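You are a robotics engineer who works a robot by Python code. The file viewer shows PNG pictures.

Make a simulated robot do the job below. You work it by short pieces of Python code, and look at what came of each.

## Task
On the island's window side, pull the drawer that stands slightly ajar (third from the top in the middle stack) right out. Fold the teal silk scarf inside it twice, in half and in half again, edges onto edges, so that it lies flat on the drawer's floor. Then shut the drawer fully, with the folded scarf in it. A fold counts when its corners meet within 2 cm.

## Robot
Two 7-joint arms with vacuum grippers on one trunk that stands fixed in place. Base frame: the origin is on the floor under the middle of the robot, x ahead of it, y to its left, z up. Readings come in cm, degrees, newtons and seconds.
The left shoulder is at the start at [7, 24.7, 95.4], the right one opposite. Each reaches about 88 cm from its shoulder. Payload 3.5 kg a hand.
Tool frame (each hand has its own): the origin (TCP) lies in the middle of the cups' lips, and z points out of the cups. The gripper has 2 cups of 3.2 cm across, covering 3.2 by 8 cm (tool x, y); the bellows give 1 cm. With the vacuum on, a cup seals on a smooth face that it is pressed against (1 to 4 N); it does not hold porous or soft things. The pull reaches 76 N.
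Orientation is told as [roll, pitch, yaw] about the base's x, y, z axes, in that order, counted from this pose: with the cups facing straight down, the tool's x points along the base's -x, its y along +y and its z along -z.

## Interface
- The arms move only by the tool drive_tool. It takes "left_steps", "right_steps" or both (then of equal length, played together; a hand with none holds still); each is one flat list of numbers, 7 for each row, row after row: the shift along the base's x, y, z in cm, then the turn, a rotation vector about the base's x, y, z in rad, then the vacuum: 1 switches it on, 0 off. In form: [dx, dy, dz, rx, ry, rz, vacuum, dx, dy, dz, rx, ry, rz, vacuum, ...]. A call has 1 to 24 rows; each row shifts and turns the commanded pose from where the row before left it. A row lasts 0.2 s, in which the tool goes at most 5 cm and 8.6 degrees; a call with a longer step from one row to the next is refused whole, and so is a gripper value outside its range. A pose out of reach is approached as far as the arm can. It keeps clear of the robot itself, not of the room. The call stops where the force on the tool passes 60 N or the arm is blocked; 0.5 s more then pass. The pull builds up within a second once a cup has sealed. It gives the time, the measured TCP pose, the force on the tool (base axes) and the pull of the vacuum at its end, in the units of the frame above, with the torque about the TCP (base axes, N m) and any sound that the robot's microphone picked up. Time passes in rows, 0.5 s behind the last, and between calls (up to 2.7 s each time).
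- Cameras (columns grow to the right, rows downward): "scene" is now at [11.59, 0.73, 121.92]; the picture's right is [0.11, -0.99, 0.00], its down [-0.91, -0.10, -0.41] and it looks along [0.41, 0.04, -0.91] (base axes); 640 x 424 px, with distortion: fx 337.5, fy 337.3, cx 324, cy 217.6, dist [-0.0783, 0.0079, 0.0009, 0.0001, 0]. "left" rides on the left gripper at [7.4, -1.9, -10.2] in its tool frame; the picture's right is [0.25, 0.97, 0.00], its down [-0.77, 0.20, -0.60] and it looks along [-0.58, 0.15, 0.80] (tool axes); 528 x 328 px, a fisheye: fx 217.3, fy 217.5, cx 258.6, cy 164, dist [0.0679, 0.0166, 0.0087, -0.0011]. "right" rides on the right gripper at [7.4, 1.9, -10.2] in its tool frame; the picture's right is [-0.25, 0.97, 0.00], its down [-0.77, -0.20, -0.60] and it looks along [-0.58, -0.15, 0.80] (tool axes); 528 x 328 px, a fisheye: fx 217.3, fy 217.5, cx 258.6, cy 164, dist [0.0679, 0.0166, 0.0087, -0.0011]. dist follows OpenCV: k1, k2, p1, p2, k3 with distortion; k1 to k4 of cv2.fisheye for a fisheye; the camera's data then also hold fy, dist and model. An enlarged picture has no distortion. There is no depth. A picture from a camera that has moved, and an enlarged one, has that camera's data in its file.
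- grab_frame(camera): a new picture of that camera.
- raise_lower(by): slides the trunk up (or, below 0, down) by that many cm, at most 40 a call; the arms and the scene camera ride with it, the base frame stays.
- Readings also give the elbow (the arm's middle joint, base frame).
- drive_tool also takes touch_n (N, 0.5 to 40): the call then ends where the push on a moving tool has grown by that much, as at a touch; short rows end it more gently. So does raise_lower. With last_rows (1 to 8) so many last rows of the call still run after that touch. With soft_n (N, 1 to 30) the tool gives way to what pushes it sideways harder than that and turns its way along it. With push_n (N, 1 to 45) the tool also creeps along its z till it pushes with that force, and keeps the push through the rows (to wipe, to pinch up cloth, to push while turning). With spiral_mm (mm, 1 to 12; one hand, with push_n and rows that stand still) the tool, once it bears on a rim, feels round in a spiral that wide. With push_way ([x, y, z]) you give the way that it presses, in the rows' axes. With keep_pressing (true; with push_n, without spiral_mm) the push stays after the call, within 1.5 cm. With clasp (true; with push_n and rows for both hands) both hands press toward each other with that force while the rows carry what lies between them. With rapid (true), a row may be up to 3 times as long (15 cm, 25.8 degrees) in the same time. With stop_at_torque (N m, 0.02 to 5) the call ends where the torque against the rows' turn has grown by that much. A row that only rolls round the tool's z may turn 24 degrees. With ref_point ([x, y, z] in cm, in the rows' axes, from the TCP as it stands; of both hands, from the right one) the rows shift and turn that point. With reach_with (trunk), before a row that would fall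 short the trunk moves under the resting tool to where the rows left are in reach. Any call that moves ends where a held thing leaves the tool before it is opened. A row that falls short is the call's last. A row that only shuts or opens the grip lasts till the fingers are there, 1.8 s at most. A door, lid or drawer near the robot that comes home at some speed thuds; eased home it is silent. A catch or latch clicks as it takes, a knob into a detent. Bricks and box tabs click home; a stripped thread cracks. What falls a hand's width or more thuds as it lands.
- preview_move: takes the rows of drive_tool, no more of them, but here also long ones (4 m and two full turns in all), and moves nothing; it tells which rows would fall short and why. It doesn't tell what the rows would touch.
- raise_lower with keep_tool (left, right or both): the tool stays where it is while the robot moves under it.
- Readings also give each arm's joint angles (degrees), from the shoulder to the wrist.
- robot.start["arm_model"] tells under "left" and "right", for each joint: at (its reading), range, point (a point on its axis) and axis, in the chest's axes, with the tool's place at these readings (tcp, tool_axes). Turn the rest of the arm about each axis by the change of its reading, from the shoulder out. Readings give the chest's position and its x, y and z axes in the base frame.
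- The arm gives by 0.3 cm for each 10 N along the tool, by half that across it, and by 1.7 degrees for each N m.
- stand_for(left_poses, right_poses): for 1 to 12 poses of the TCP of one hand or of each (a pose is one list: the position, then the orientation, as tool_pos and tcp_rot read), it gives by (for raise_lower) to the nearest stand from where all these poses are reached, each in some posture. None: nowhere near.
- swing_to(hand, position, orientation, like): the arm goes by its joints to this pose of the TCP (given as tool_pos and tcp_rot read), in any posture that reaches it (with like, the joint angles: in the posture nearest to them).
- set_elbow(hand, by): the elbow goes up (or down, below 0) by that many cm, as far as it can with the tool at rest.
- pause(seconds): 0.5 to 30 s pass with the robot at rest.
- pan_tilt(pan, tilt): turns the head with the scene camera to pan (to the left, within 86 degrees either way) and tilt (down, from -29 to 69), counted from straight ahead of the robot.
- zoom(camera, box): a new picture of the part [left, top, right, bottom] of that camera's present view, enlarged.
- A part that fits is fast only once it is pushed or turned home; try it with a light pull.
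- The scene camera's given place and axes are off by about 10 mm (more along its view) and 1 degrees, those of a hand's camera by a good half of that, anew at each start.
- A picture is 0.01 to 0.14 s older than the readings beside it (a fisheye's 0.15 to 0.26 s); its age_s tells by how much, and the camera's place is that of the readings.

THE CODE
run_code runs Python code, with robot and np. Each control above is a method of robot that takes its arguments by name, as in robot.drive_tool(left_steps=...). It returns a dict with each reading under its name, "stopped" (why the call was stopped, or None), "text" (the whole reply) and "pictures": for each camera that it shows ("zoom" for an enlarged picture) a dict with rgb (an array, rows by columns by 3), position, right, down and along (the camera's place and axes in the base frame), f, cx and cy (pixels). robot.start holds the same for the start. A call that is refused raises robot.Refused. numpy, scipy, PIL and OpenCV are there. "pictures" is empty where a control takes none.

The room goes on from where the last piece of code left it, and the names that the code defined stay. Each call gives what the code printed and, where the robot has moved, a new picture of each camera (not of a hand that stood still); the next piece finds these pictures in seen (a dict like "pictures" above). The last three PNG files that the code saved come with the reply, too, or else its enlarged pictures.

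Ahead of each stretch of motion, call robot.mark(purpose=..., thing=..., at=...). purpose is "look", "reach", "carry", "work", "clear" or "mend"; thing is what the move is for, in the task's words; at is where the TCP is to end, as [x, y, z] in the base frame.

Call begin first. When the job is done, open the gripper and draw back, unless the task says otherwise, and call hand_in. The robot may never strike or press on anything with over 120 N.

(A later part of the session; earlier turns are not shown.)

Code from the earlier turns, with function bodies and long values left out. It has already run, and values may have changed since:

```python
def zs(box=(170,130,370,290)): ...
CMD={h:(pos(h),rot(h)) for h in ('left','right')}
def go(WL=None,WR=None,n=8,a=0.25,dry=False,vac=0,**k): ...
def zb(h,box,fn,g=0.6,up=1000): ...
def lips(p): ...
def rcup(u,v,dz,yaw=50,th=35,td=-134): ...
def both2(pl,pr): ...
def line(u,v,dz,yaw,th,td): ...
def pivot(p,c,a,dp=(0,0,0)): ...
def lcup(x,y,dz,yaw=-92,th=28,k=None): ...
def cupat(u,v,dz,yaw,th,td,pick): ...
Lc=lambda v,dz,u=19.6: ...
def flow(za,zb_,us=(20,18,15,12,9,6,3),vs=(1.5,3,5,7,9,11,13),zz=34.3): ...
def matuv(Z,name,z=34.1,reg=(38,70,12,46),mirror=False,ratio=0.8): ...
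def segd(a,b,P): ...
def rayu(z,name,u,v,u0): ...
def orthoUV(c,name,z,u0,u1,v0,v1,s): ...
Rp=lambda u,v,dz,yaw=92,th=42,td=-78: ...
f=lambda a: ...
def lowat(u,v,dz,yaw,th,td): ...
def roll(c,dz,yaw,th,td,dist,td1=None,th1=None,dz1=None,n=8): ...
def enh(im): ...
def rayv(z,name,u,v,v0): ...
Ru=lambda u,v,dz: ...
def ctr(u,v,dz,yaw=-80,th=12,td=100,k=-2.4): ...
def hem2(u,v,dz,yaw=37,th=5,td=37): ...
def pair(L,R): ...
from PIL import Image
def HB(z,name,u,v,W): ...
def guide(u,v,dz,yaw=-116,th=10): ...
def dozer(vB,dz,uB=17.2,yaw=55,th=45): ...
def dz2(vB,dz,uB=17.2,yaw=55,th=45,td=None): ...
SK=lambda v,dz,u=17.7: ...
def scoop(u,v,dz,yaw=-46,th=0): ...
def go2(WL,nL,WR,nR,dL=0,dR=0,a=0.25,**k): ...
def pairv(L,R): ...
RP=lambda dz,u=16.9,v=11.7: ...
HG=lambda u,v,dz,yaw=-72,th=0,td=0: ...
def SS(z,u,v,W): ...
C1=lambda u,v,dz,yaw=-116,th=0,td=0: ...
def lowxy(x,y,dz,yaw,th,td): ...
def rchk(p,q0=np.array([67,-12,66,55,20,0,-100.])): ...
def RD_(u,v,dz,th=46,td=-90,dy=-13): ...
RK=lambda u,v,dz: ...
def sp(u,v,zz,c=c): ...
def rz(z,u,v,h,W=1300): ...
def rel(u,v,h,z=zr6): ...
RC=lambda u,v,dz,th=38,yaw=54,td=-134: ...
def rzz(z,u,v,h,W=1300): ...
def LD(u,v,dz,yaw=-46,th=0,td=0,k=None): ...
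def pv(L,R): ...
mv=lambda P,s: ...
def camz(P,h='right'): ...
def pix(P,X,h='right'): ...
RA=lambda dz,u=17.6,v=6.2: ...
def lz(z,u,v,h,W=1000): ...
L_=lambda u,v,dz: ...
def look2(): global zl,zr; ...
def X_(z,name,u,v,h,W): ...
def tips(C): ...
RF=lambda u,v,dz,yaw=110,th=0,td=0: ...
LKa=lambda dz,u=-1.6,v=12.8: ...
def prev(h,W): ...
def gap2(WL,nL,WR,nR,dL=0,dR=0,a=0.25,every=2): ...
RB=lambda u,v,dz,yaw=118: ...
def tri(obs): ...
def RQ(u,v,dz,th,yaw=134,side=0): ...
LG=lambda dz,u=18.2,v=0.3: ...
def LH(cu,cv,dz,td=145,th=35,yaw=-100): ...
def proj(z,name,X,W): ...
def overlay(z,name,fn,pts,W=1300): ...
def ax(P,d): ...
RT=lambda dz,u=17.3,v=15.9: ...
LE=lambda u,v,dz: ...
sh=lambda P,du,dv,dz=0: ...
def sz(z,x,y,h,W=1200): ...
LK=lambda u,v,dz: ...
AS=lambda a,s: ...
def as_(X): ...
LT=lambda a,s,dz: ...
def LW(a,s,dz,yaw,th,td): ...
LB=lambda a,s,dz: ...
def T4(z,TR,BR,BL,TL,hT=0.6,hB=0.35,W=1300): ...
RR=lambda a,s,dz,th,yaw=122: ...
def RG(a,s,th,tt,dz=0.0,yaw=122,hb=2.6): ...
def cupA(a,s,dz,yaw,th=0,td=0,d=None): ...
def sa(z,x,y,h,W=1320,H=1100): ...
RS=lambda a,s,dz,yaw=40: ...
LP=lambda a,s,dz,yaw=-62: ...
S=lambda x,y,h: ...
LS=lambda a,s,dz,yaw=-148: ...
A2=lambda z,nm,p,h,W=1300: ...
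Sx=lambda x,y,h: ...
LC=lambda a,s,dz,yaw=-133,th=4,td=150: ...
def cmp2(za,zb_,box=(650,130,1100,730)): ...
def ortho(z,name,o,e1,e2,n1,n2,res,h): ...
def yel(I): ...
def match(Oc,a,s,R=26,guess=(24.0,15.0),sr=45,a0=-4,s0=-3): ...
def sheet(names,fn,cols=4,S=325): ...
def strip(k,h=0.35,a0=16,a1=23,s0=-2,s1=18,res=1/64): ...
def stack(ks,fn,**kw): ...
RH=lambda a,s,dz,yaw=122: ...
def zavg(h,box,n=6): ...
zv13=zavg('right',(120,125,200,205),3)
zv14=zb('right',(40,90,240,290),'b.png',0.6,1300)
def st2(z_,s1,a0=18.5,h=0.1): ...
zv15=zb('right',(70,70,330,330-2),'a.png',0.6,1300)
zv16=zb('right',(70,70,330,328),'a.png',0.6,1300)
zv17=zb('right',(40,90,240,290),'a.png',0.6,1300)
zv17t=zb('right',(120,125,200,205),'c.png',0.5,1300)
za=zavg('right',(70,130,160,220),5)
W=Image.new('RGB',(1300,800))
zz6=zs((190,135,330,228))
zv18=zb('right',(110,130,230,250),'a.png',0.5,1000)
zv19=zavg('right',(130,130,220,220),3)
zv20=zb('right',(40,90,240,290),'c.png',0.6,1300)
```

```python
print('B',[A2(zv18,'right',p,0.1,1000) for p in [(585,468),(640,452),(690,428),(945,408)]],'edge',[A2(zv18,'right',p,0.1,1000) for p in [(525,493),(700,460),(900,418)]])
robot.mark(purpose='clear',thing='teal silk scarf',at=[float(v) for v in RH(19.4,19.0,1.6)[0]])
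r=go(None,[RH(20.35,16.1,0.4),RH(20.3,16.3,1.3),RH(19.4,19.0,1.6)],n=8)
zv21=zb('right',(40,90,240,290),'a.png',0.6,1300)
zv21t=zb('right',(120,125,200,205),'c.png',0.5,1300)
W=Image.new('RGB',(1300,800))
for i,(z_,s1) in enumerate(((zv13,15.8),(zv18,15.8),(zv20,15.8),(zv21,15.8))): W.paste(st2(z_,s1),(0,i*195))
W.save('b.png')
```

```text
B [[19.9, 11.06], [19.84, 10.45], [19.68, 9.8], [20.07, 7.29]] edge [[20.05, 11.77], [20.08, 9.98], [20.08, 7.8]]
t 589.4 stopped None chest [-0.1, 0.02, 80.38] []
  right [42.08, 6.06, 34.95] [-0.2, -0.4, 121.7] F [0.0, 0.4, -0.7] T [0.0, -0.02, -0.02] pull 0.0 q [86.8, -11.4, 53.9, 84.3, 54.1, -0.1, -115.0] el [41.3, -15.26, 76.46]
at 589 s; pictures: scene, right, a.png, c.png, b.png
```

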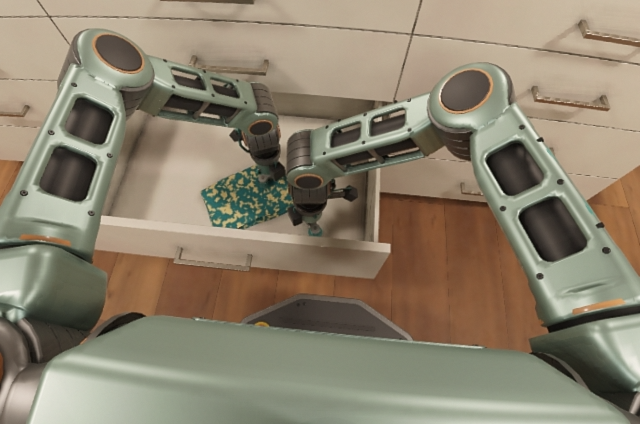

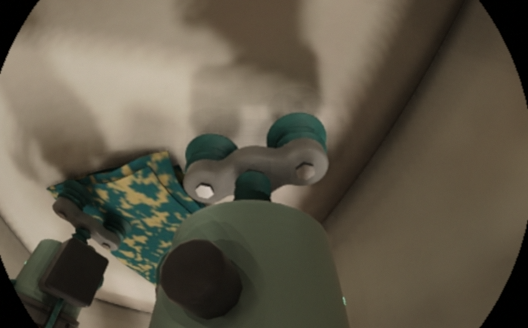

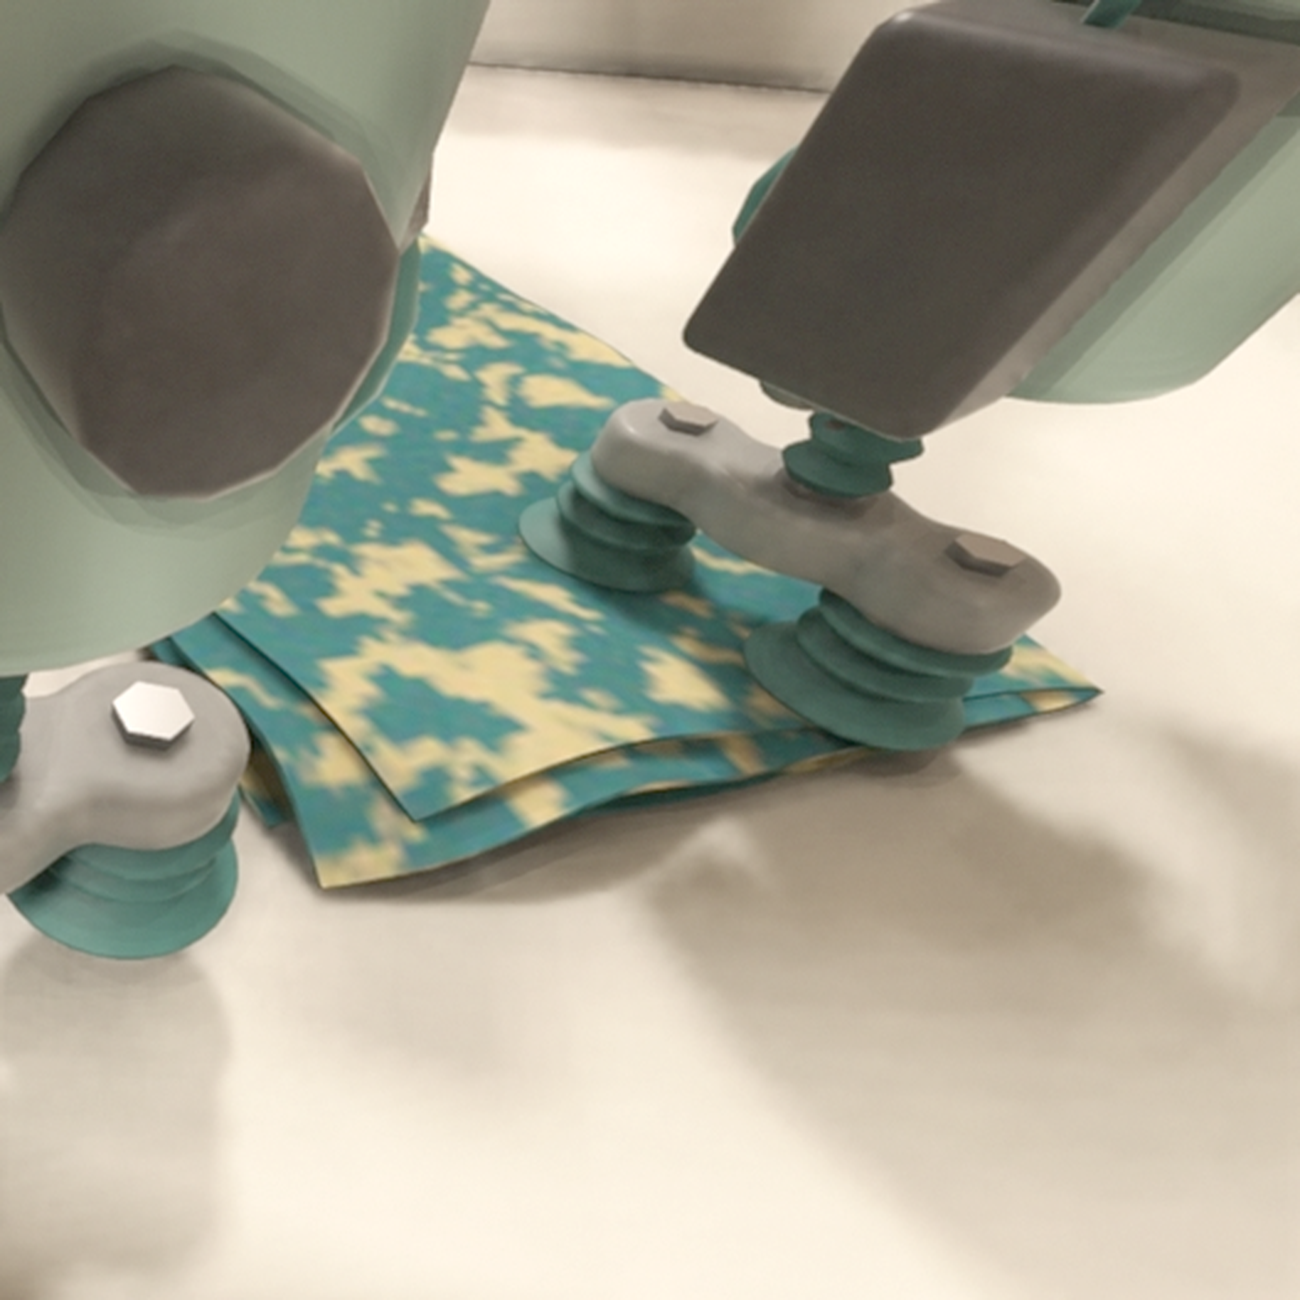

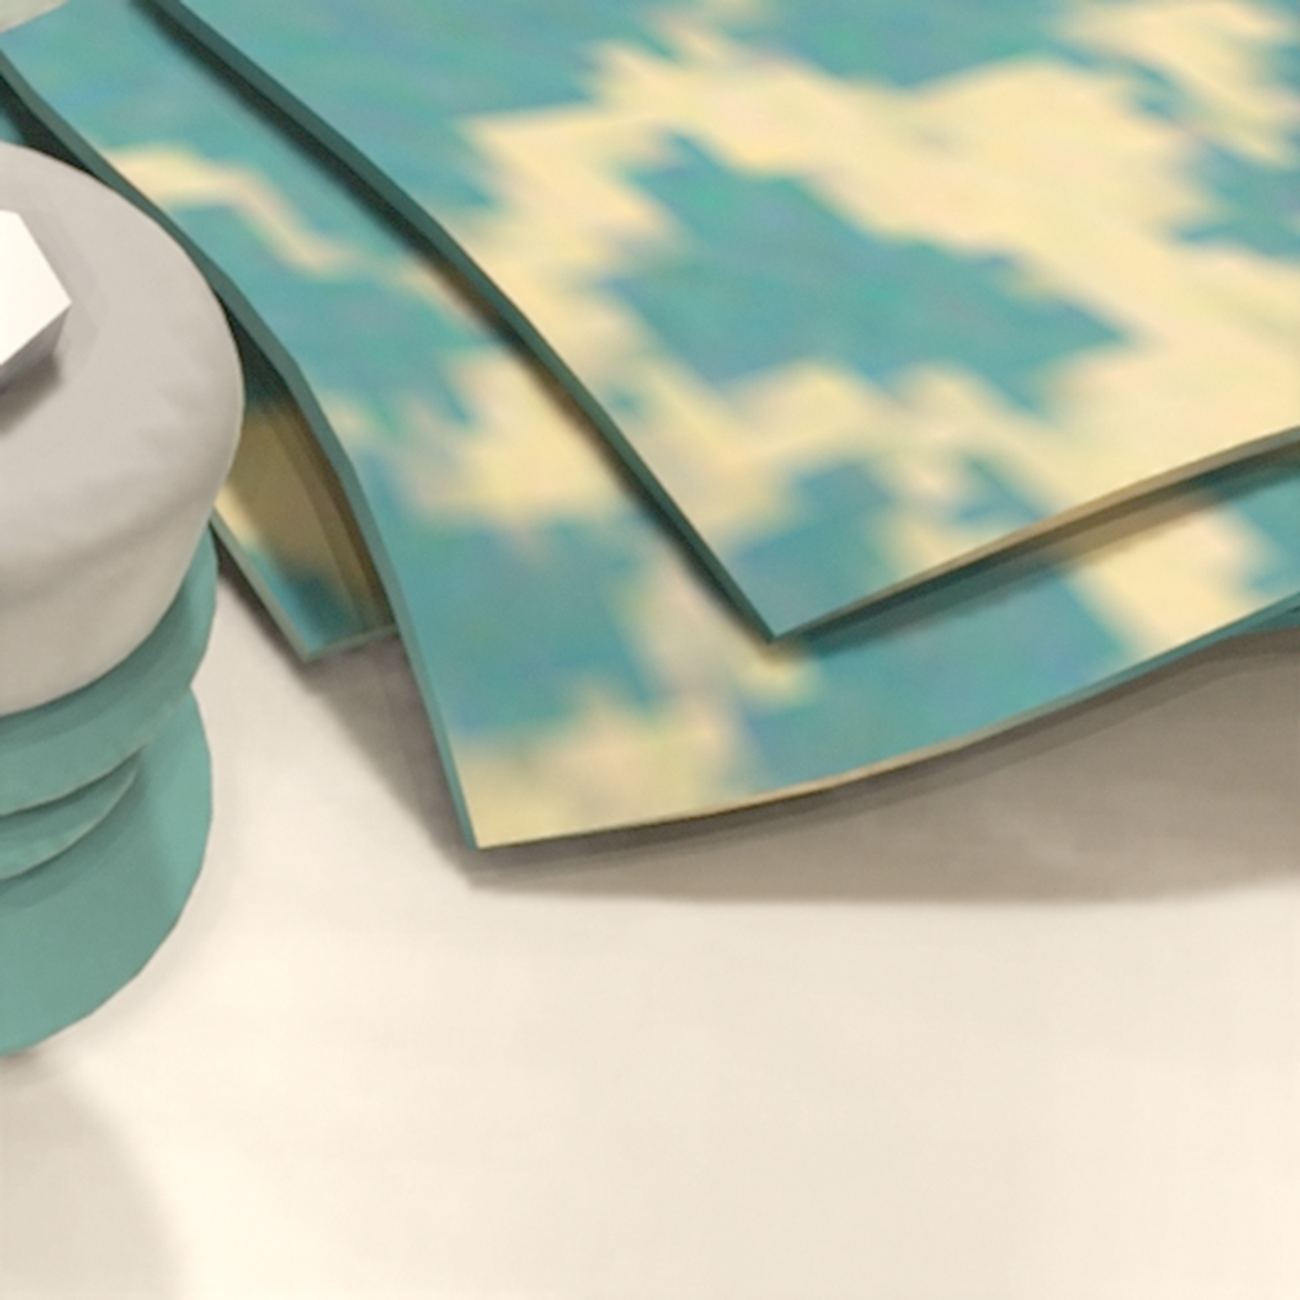

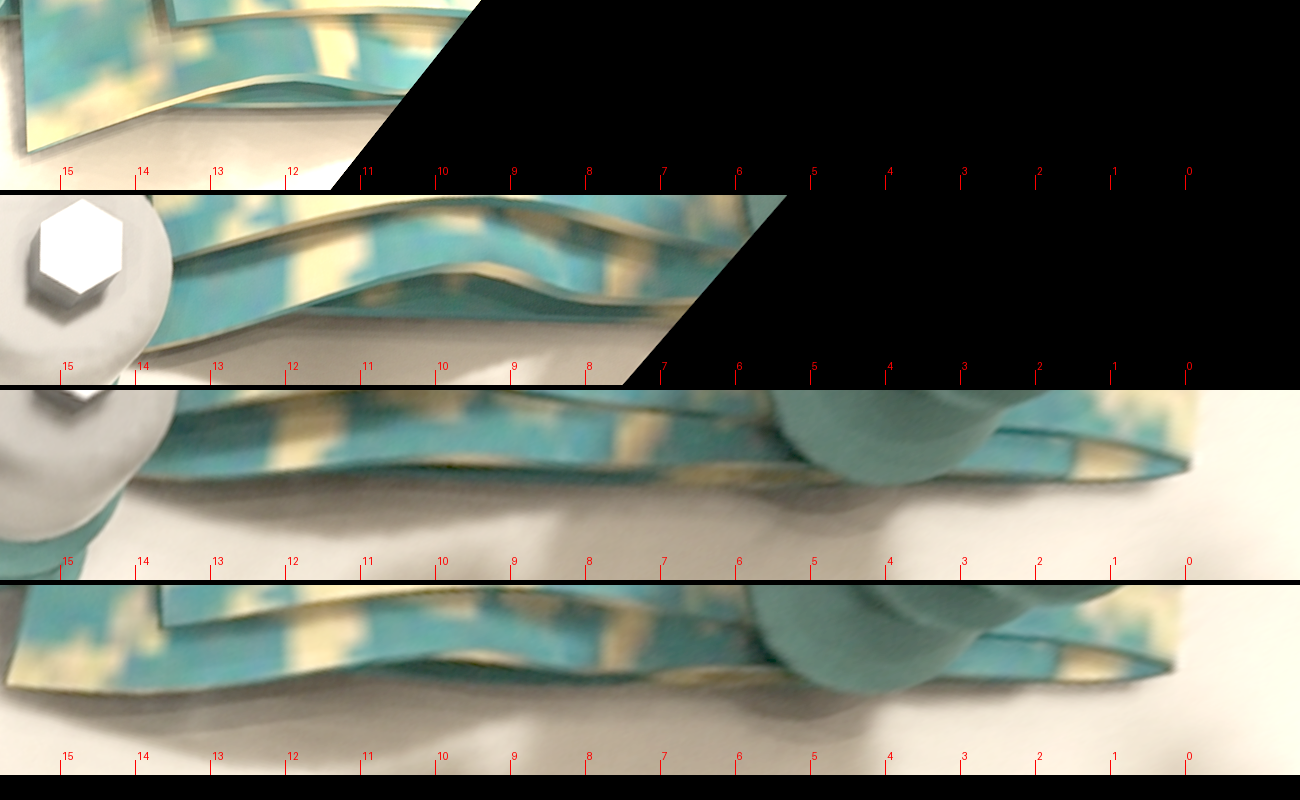

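```python
robot.mark(purpose='mend',thing='teal silk scarf',at=[float(v) for v in RH(20.95,12.9,-0.45)[0]])
print(pv(CMD['left'],RH(20.95,12.9,0.25))[:4],pv(CMD['left'],RH(22.2,13.0,0.3))[:4])
r=go(None,[RH(21.6,15.5,1.6),RH(22.3,13.2,0.9),RH(22.1,12.9,0.25),RH(21.3,12.9,0.25),RH(20.95,12.9,0.2)],n=13)
zv22=zb('right',(110,130,260,280),'a.png',0.5,1000)
r=go(None,[RH(20.95,12.9,-0.45)],n=3)
zv23=zb('right',(110,130,260,280),'b.png',0.5,1000)
zz7=zs((250,160,330,228)); Image.fromarray(zz7['rgb']).resize((1280,844),Image.LANCZOS).save('c.png')
```

```text
(np.float64(2.2317576626754665), (11, 12), (4.9, 'h2', 13), (5.0, 'wallR', 9)) (np.float64(2.85045476935782), (11, 11), (4.9, 'h2', 13), (3.9, 'wallR', 9))
t 592.5 stopped None chest [0.05, -0.05, 80.18] []
  right [48.04, 8.1, 33.52] [-0.1, -0.4, 121.7] F [0.1, -0.6, -0.1] T [-0.01, -0.01, 0.0] pull 0.1 q [84.1, -16.8, 50.5, 65.1, 52.6, -9.7, -124.5] el [40.41, -12.11, 74.99]
t 593.4 stopped None chest [0.03, -0.04, 80.19] []
  right [48.1, 8.16, 32.97] [-0.1, -0.4, 121.7] F [1.5, -0.1, 2.9] T [0.02, 0.02, 0.01] pull 0.2 q [83.3, -17.1, 49.8, 64.2, 52.0, -9.7, -124.8] el [40.18, -11.78, 74.24]
at 594 s; pictures: scene, right, a.png, b.png, c.png
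```

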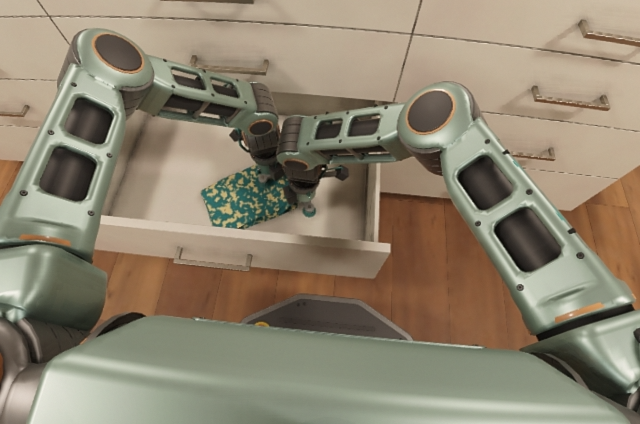

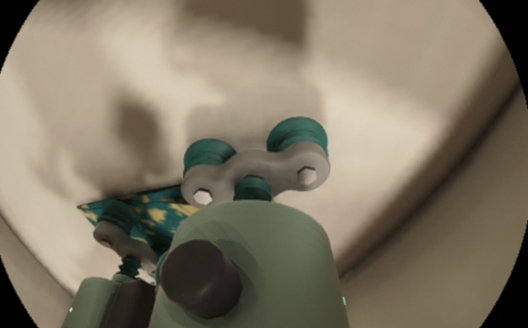

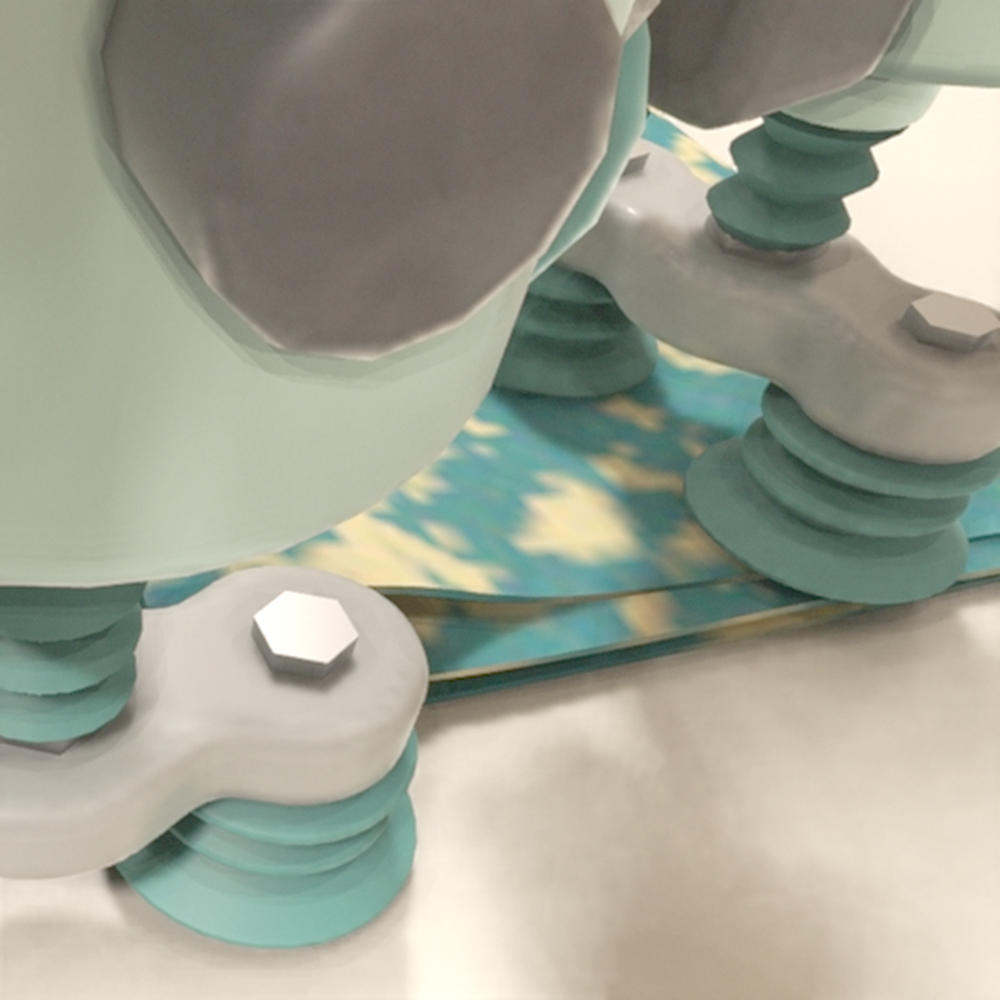

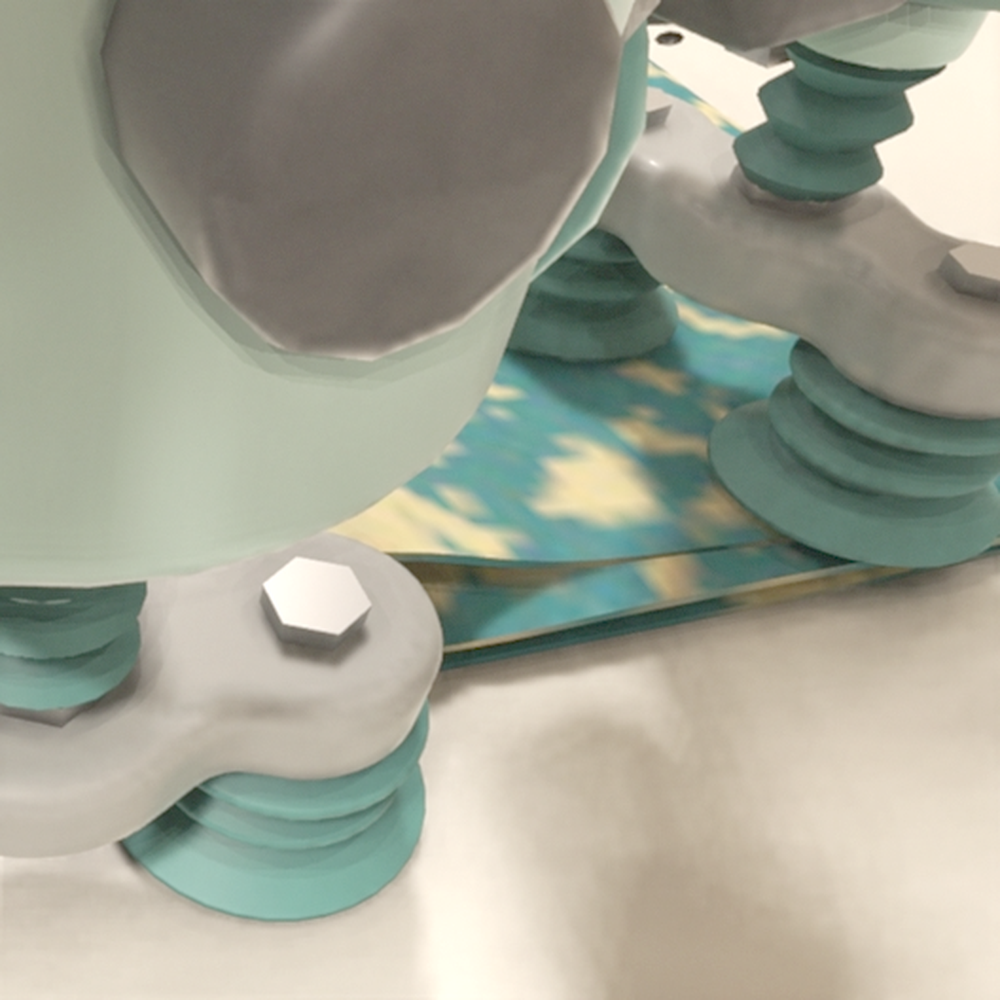

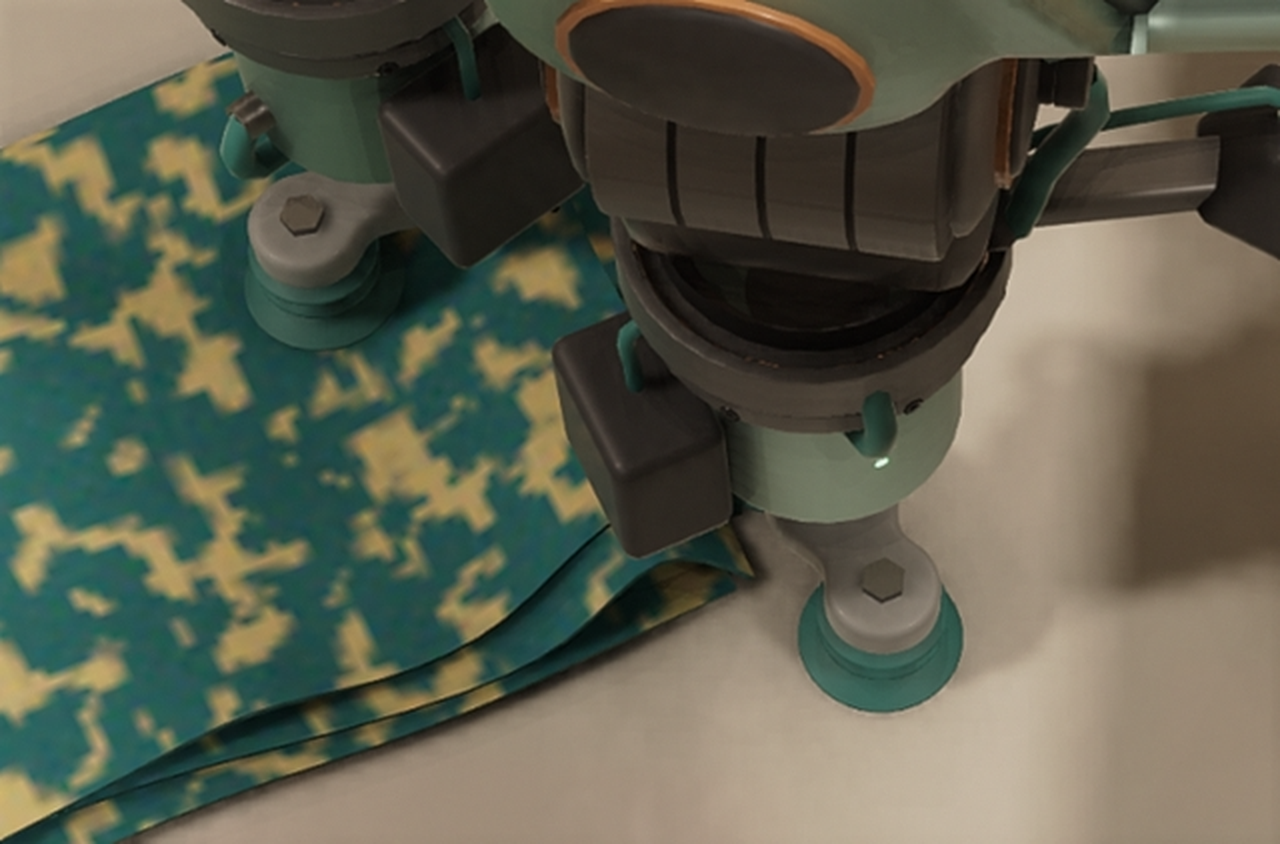

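```python
robot.mark(purpose='mend',thing='teal silk scarf',at=[float(v) for v in RH(20.9,13.9,-0.5)[0]])
r=go(None,[RH(20.9,13.9,-0.5)],n=6)
zv24=zb('right',(110,130,260,280),'a.png',0.5,1000)
robot.mark(purpose='clear',thing='teal silk scarf',at=[float(v) for v in RH(19.6,19.0,1.8)[0]])
r=go(None,[RH(20.9,13.9,0.3),RH(21.8,13.9,0.45),RH(22.0,14.8,1.7),RH(19.6,19.0,1.8)],n=13)
zv25=zb('right',(40,90,240,290),'a.png',0.6,1300)
zv25t=zb('right',(120,125,200,205),'c.png',0.5,1300)
W=Image.new('RGB',(1300,800))
for i,(z_,s1) in enumerate(((zv21,16.3),(zv23,16.3),(zv24,16.3),(zv25,16.3))): W.paste(st2(z_,s1,18.2),(0,i*195))
W.save('b.png')
```

```text
t 595.1 stopped None chest [0.03, -0.05, 80.18] []
  right [47.33, 7.63, 32.8] [-0.2, -0.2, 121.6] F [0.4, 0.2, 2.4] T [0.01, 0.06, 0.0] pull 0.1 q [83.7, -16.0, 50.2, 67.1, 51.9, -8.1, -123.5] el [40.35, -12.74, 74.23]
t 598.0 stopped None chest [0.0, 0.07, 80.18] []
  right [42.24, 5.97, 35.28] [-0.2, -0.3, 121.7] F [-0.2, -0.5, 0.2] T [0.02, 0.0, 0.03] pull 0.1 q [87.3, -11.3, 53.8, 84.5, 53.9, -0.5, -114.8] el [41.46, -15.32, 76.68]
at 598 s; pictures: scene, right, a.png, c.png, b.png
```

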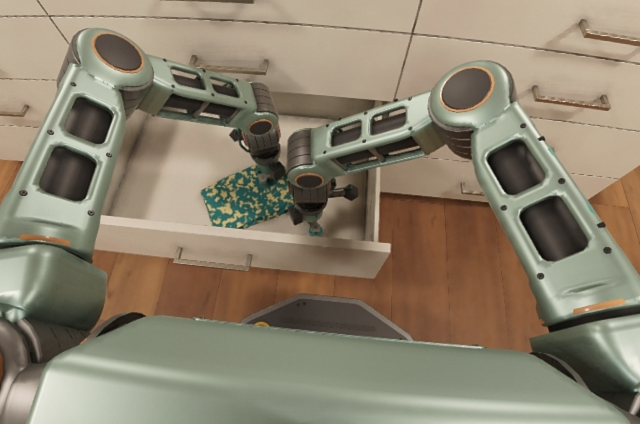

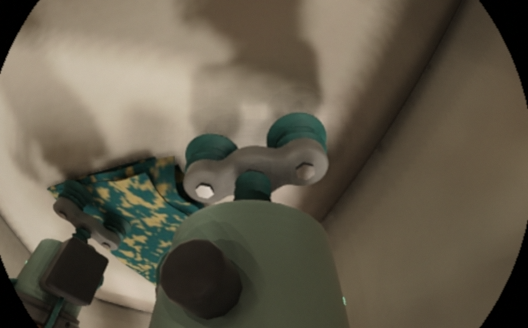

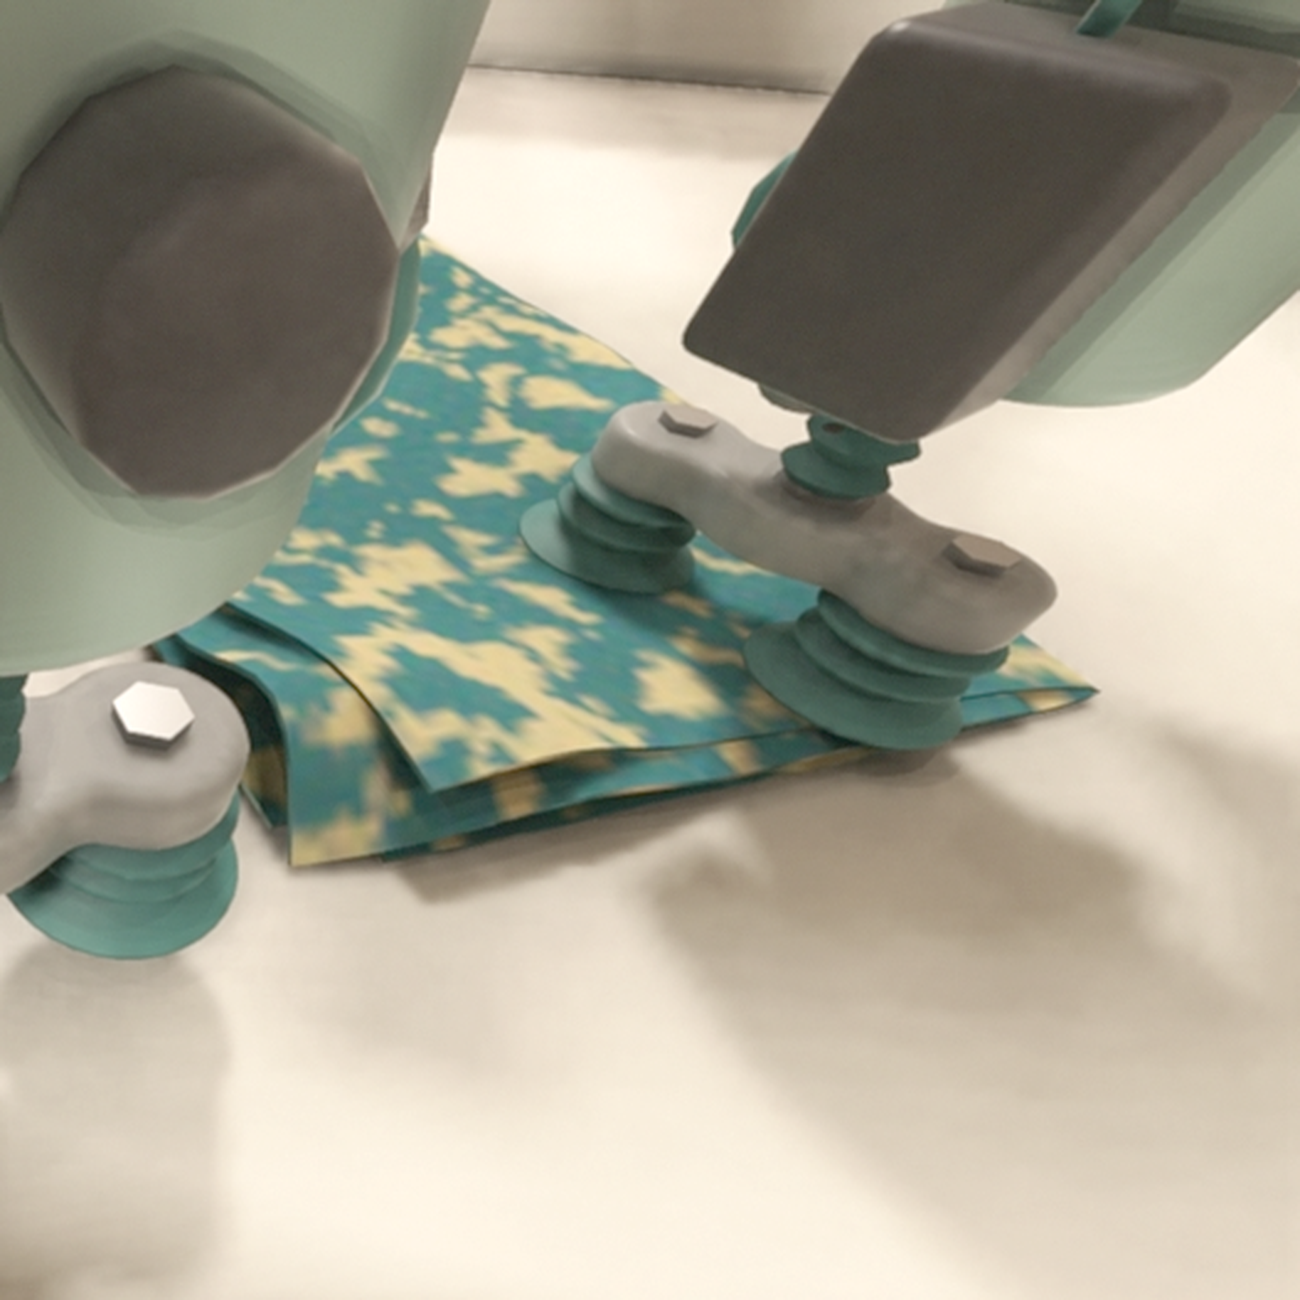

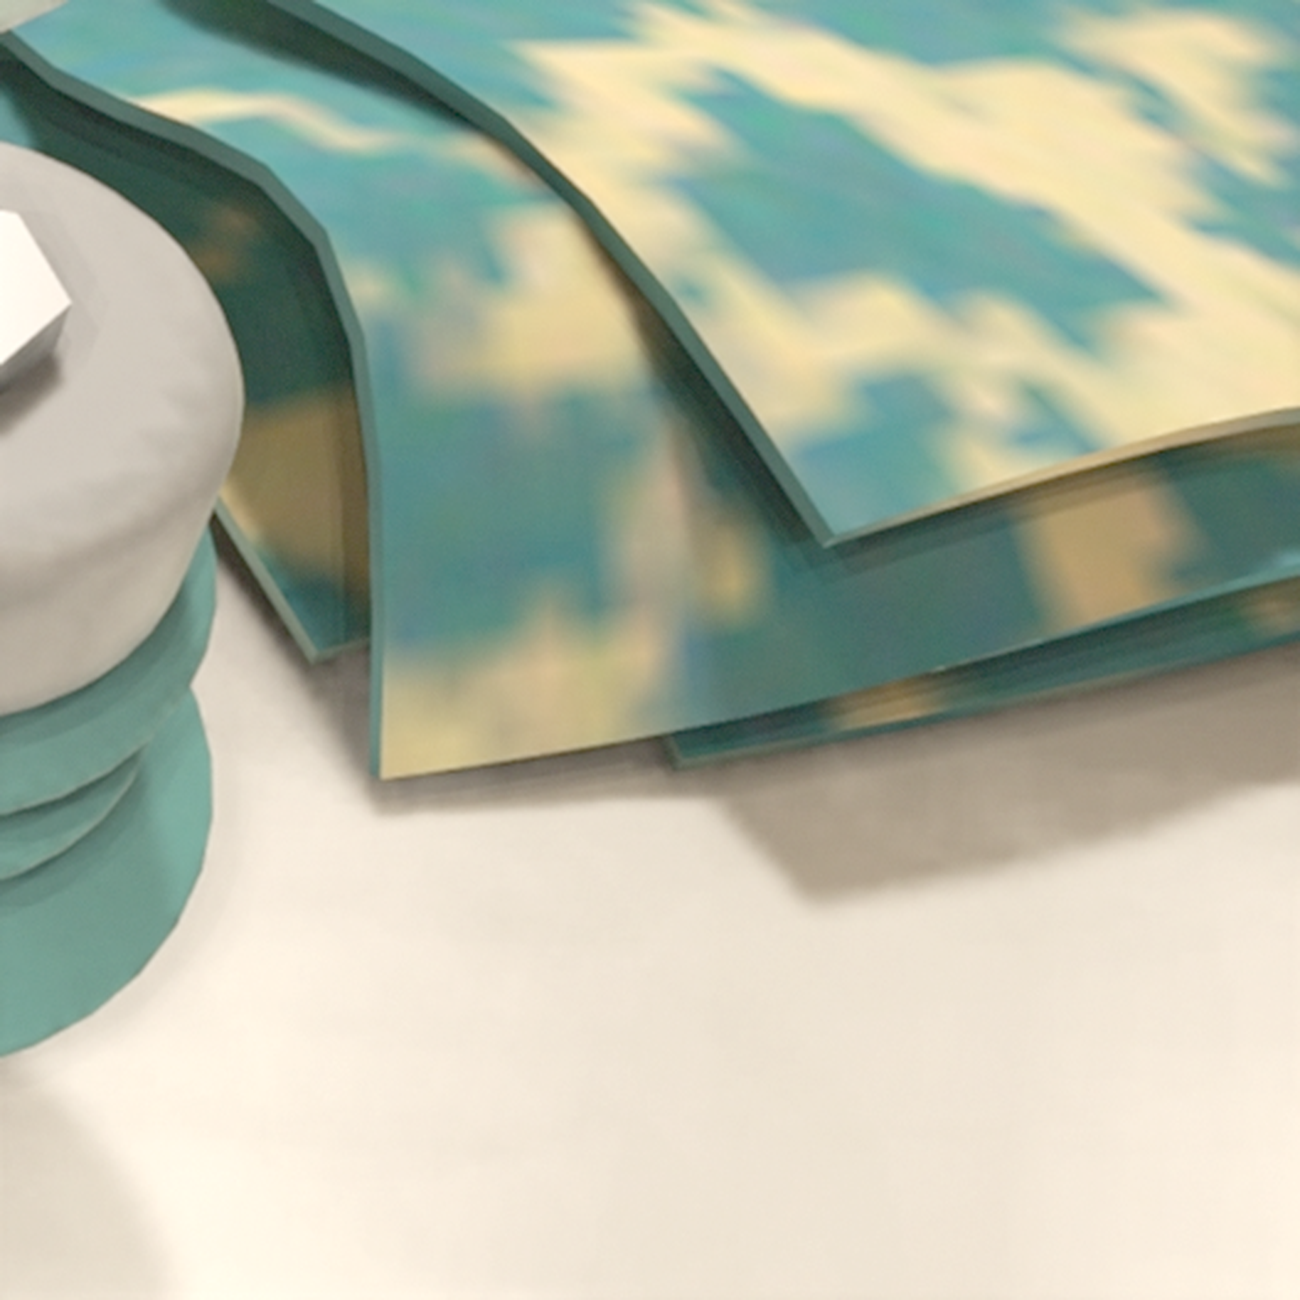

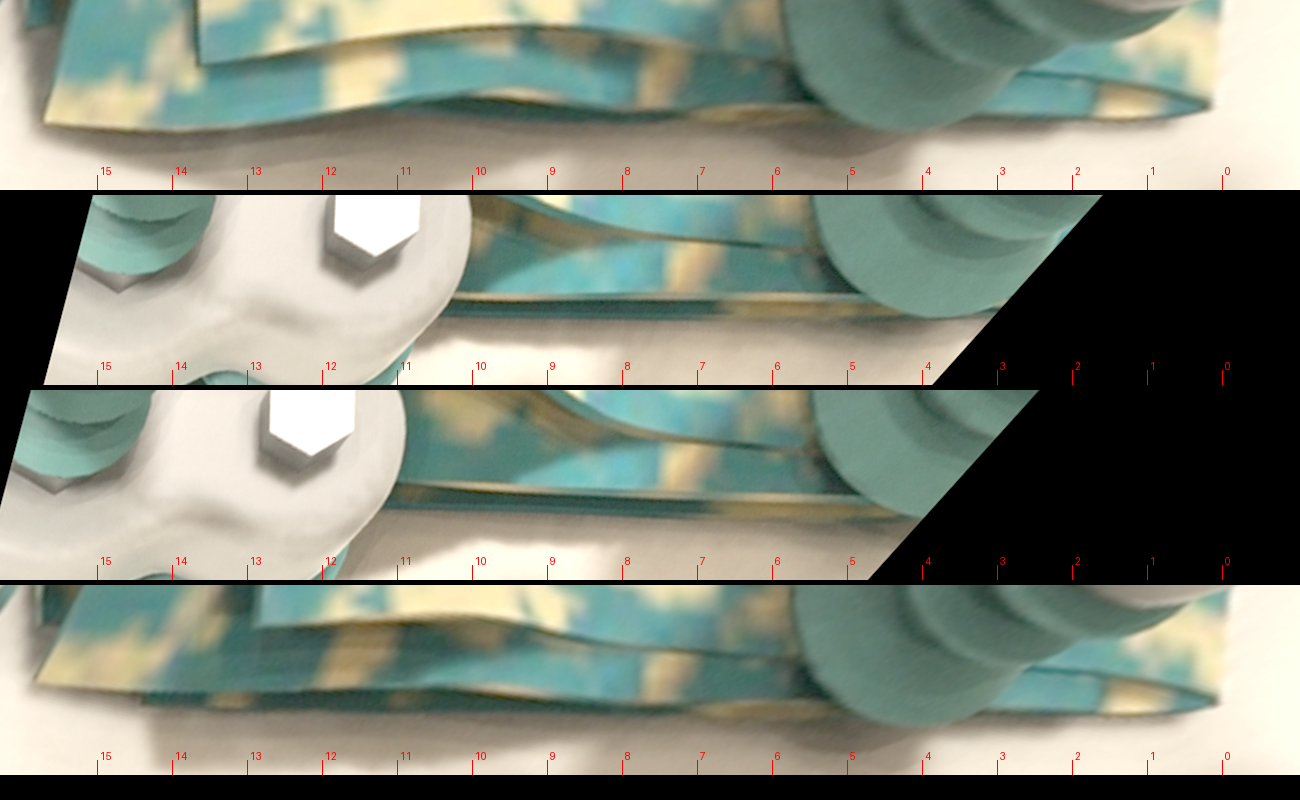

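```python
for h in (1.0,1.4,1.8): print('TR',h,A2(zv25t,'right',(830,543),h))
print('BR',A2(zv25t,'right',(380,778),0.12),'BL',A2(zv25t,'right',(315,657),0.12),'TL',A2(zv25t,'right',(681,765),0.1))
print('G',A2(zv25,'right',(1097,690),0.15))
zz8=zs((190,135,330,228)); Image.fromarray(zz8['rgb']).resize((1280,844),Image.LANCZOS).save('c.png')
```

```text
TR 1.0 [19.29, 13.7]
TR 1.4 [19.54, 14.06]
TR 1.8 [19.78, 14.42]
BR [19.48, 15.85] BL [18.73, 15.8] TL [19.78, 14.39]
G [19.8, 0.17]
at 598 s; pictures: c.png
```

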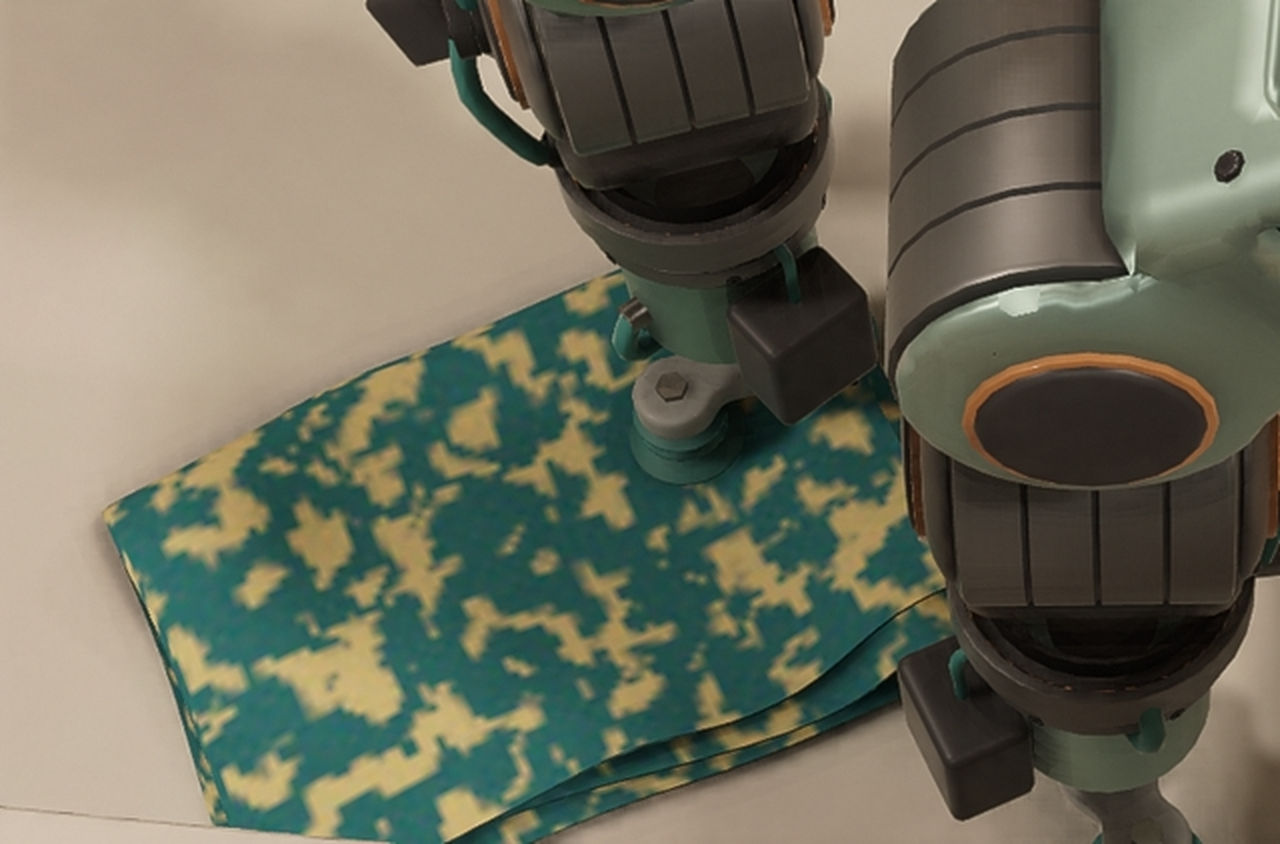

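```python
print(pv(CMD['left'],RH(18.0,14.3,-0.3))[:6])
robot.mark(purpose='mend',thing='teal silk scarf',at=[float(v) for v in RH(18.0,14.3,-0.3)[0]])
r=go(None,[RH(18.4,15.6,2.4),RH(18.0,14.35,1.9),RH(18.0,14.3,0.7),RH(18.0,14.3,-0.35)],n=11)
zv26=zb('right',(130,90,280,240),'a.png',0.5,1000)
robot.mark(purpose='clear',thing='teal silk scarf',at=[float(v) for v in RH(19.4,19.0,1.8)[0]])
r=go(None,[RH(18.0,14.3,0.6),RH(18.1,14.7,1.8),RH(19.4,19.0,1.8)],n=9)
zv27=zb('right',(40,90,240,290),'b.png',0.6,1300)
zv27t=zb('right',(120,125,200,205),'c.png',0.5,1300)
```

```text
(np.float64(2.289463017042432), (11, 12), (4.9, 'h2', 13), (6.5, 'front', 16), np.float64(2.055136453680308e-05), np.float64(0.0006286165669292811))
t 600.7 stopped None chest [-0.06, -0.06, 80.09] []
  right [45.36, 9.84, 32.98] [-0.3, -0.3, 121.7] F [0.2, -0.9, 3.2] T [0.04, 0.02, -0.05] pull 0.0 q [83.4, -18.7, 51.0, 67.5, 53.0, -7.3, -120.9] el [39.66, -11.01, 74.39]
t 603.0 stopped None chest [0.01, 0.02, 80.22] []
  right [42.15, 6.12, 35.17] [-0.2, -0.3, 121.7] F [0.3, -0.8, 1.0] T [0.0, -0.02, 0.0] pull 0.0 q [87.0, -11.3, 54.2, 84.3, 54.3, -0.3, -115.0] el [41.47, -15.18, 76.63]
at 603 s; pictures: scene, a.png, b.png, c.png
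```

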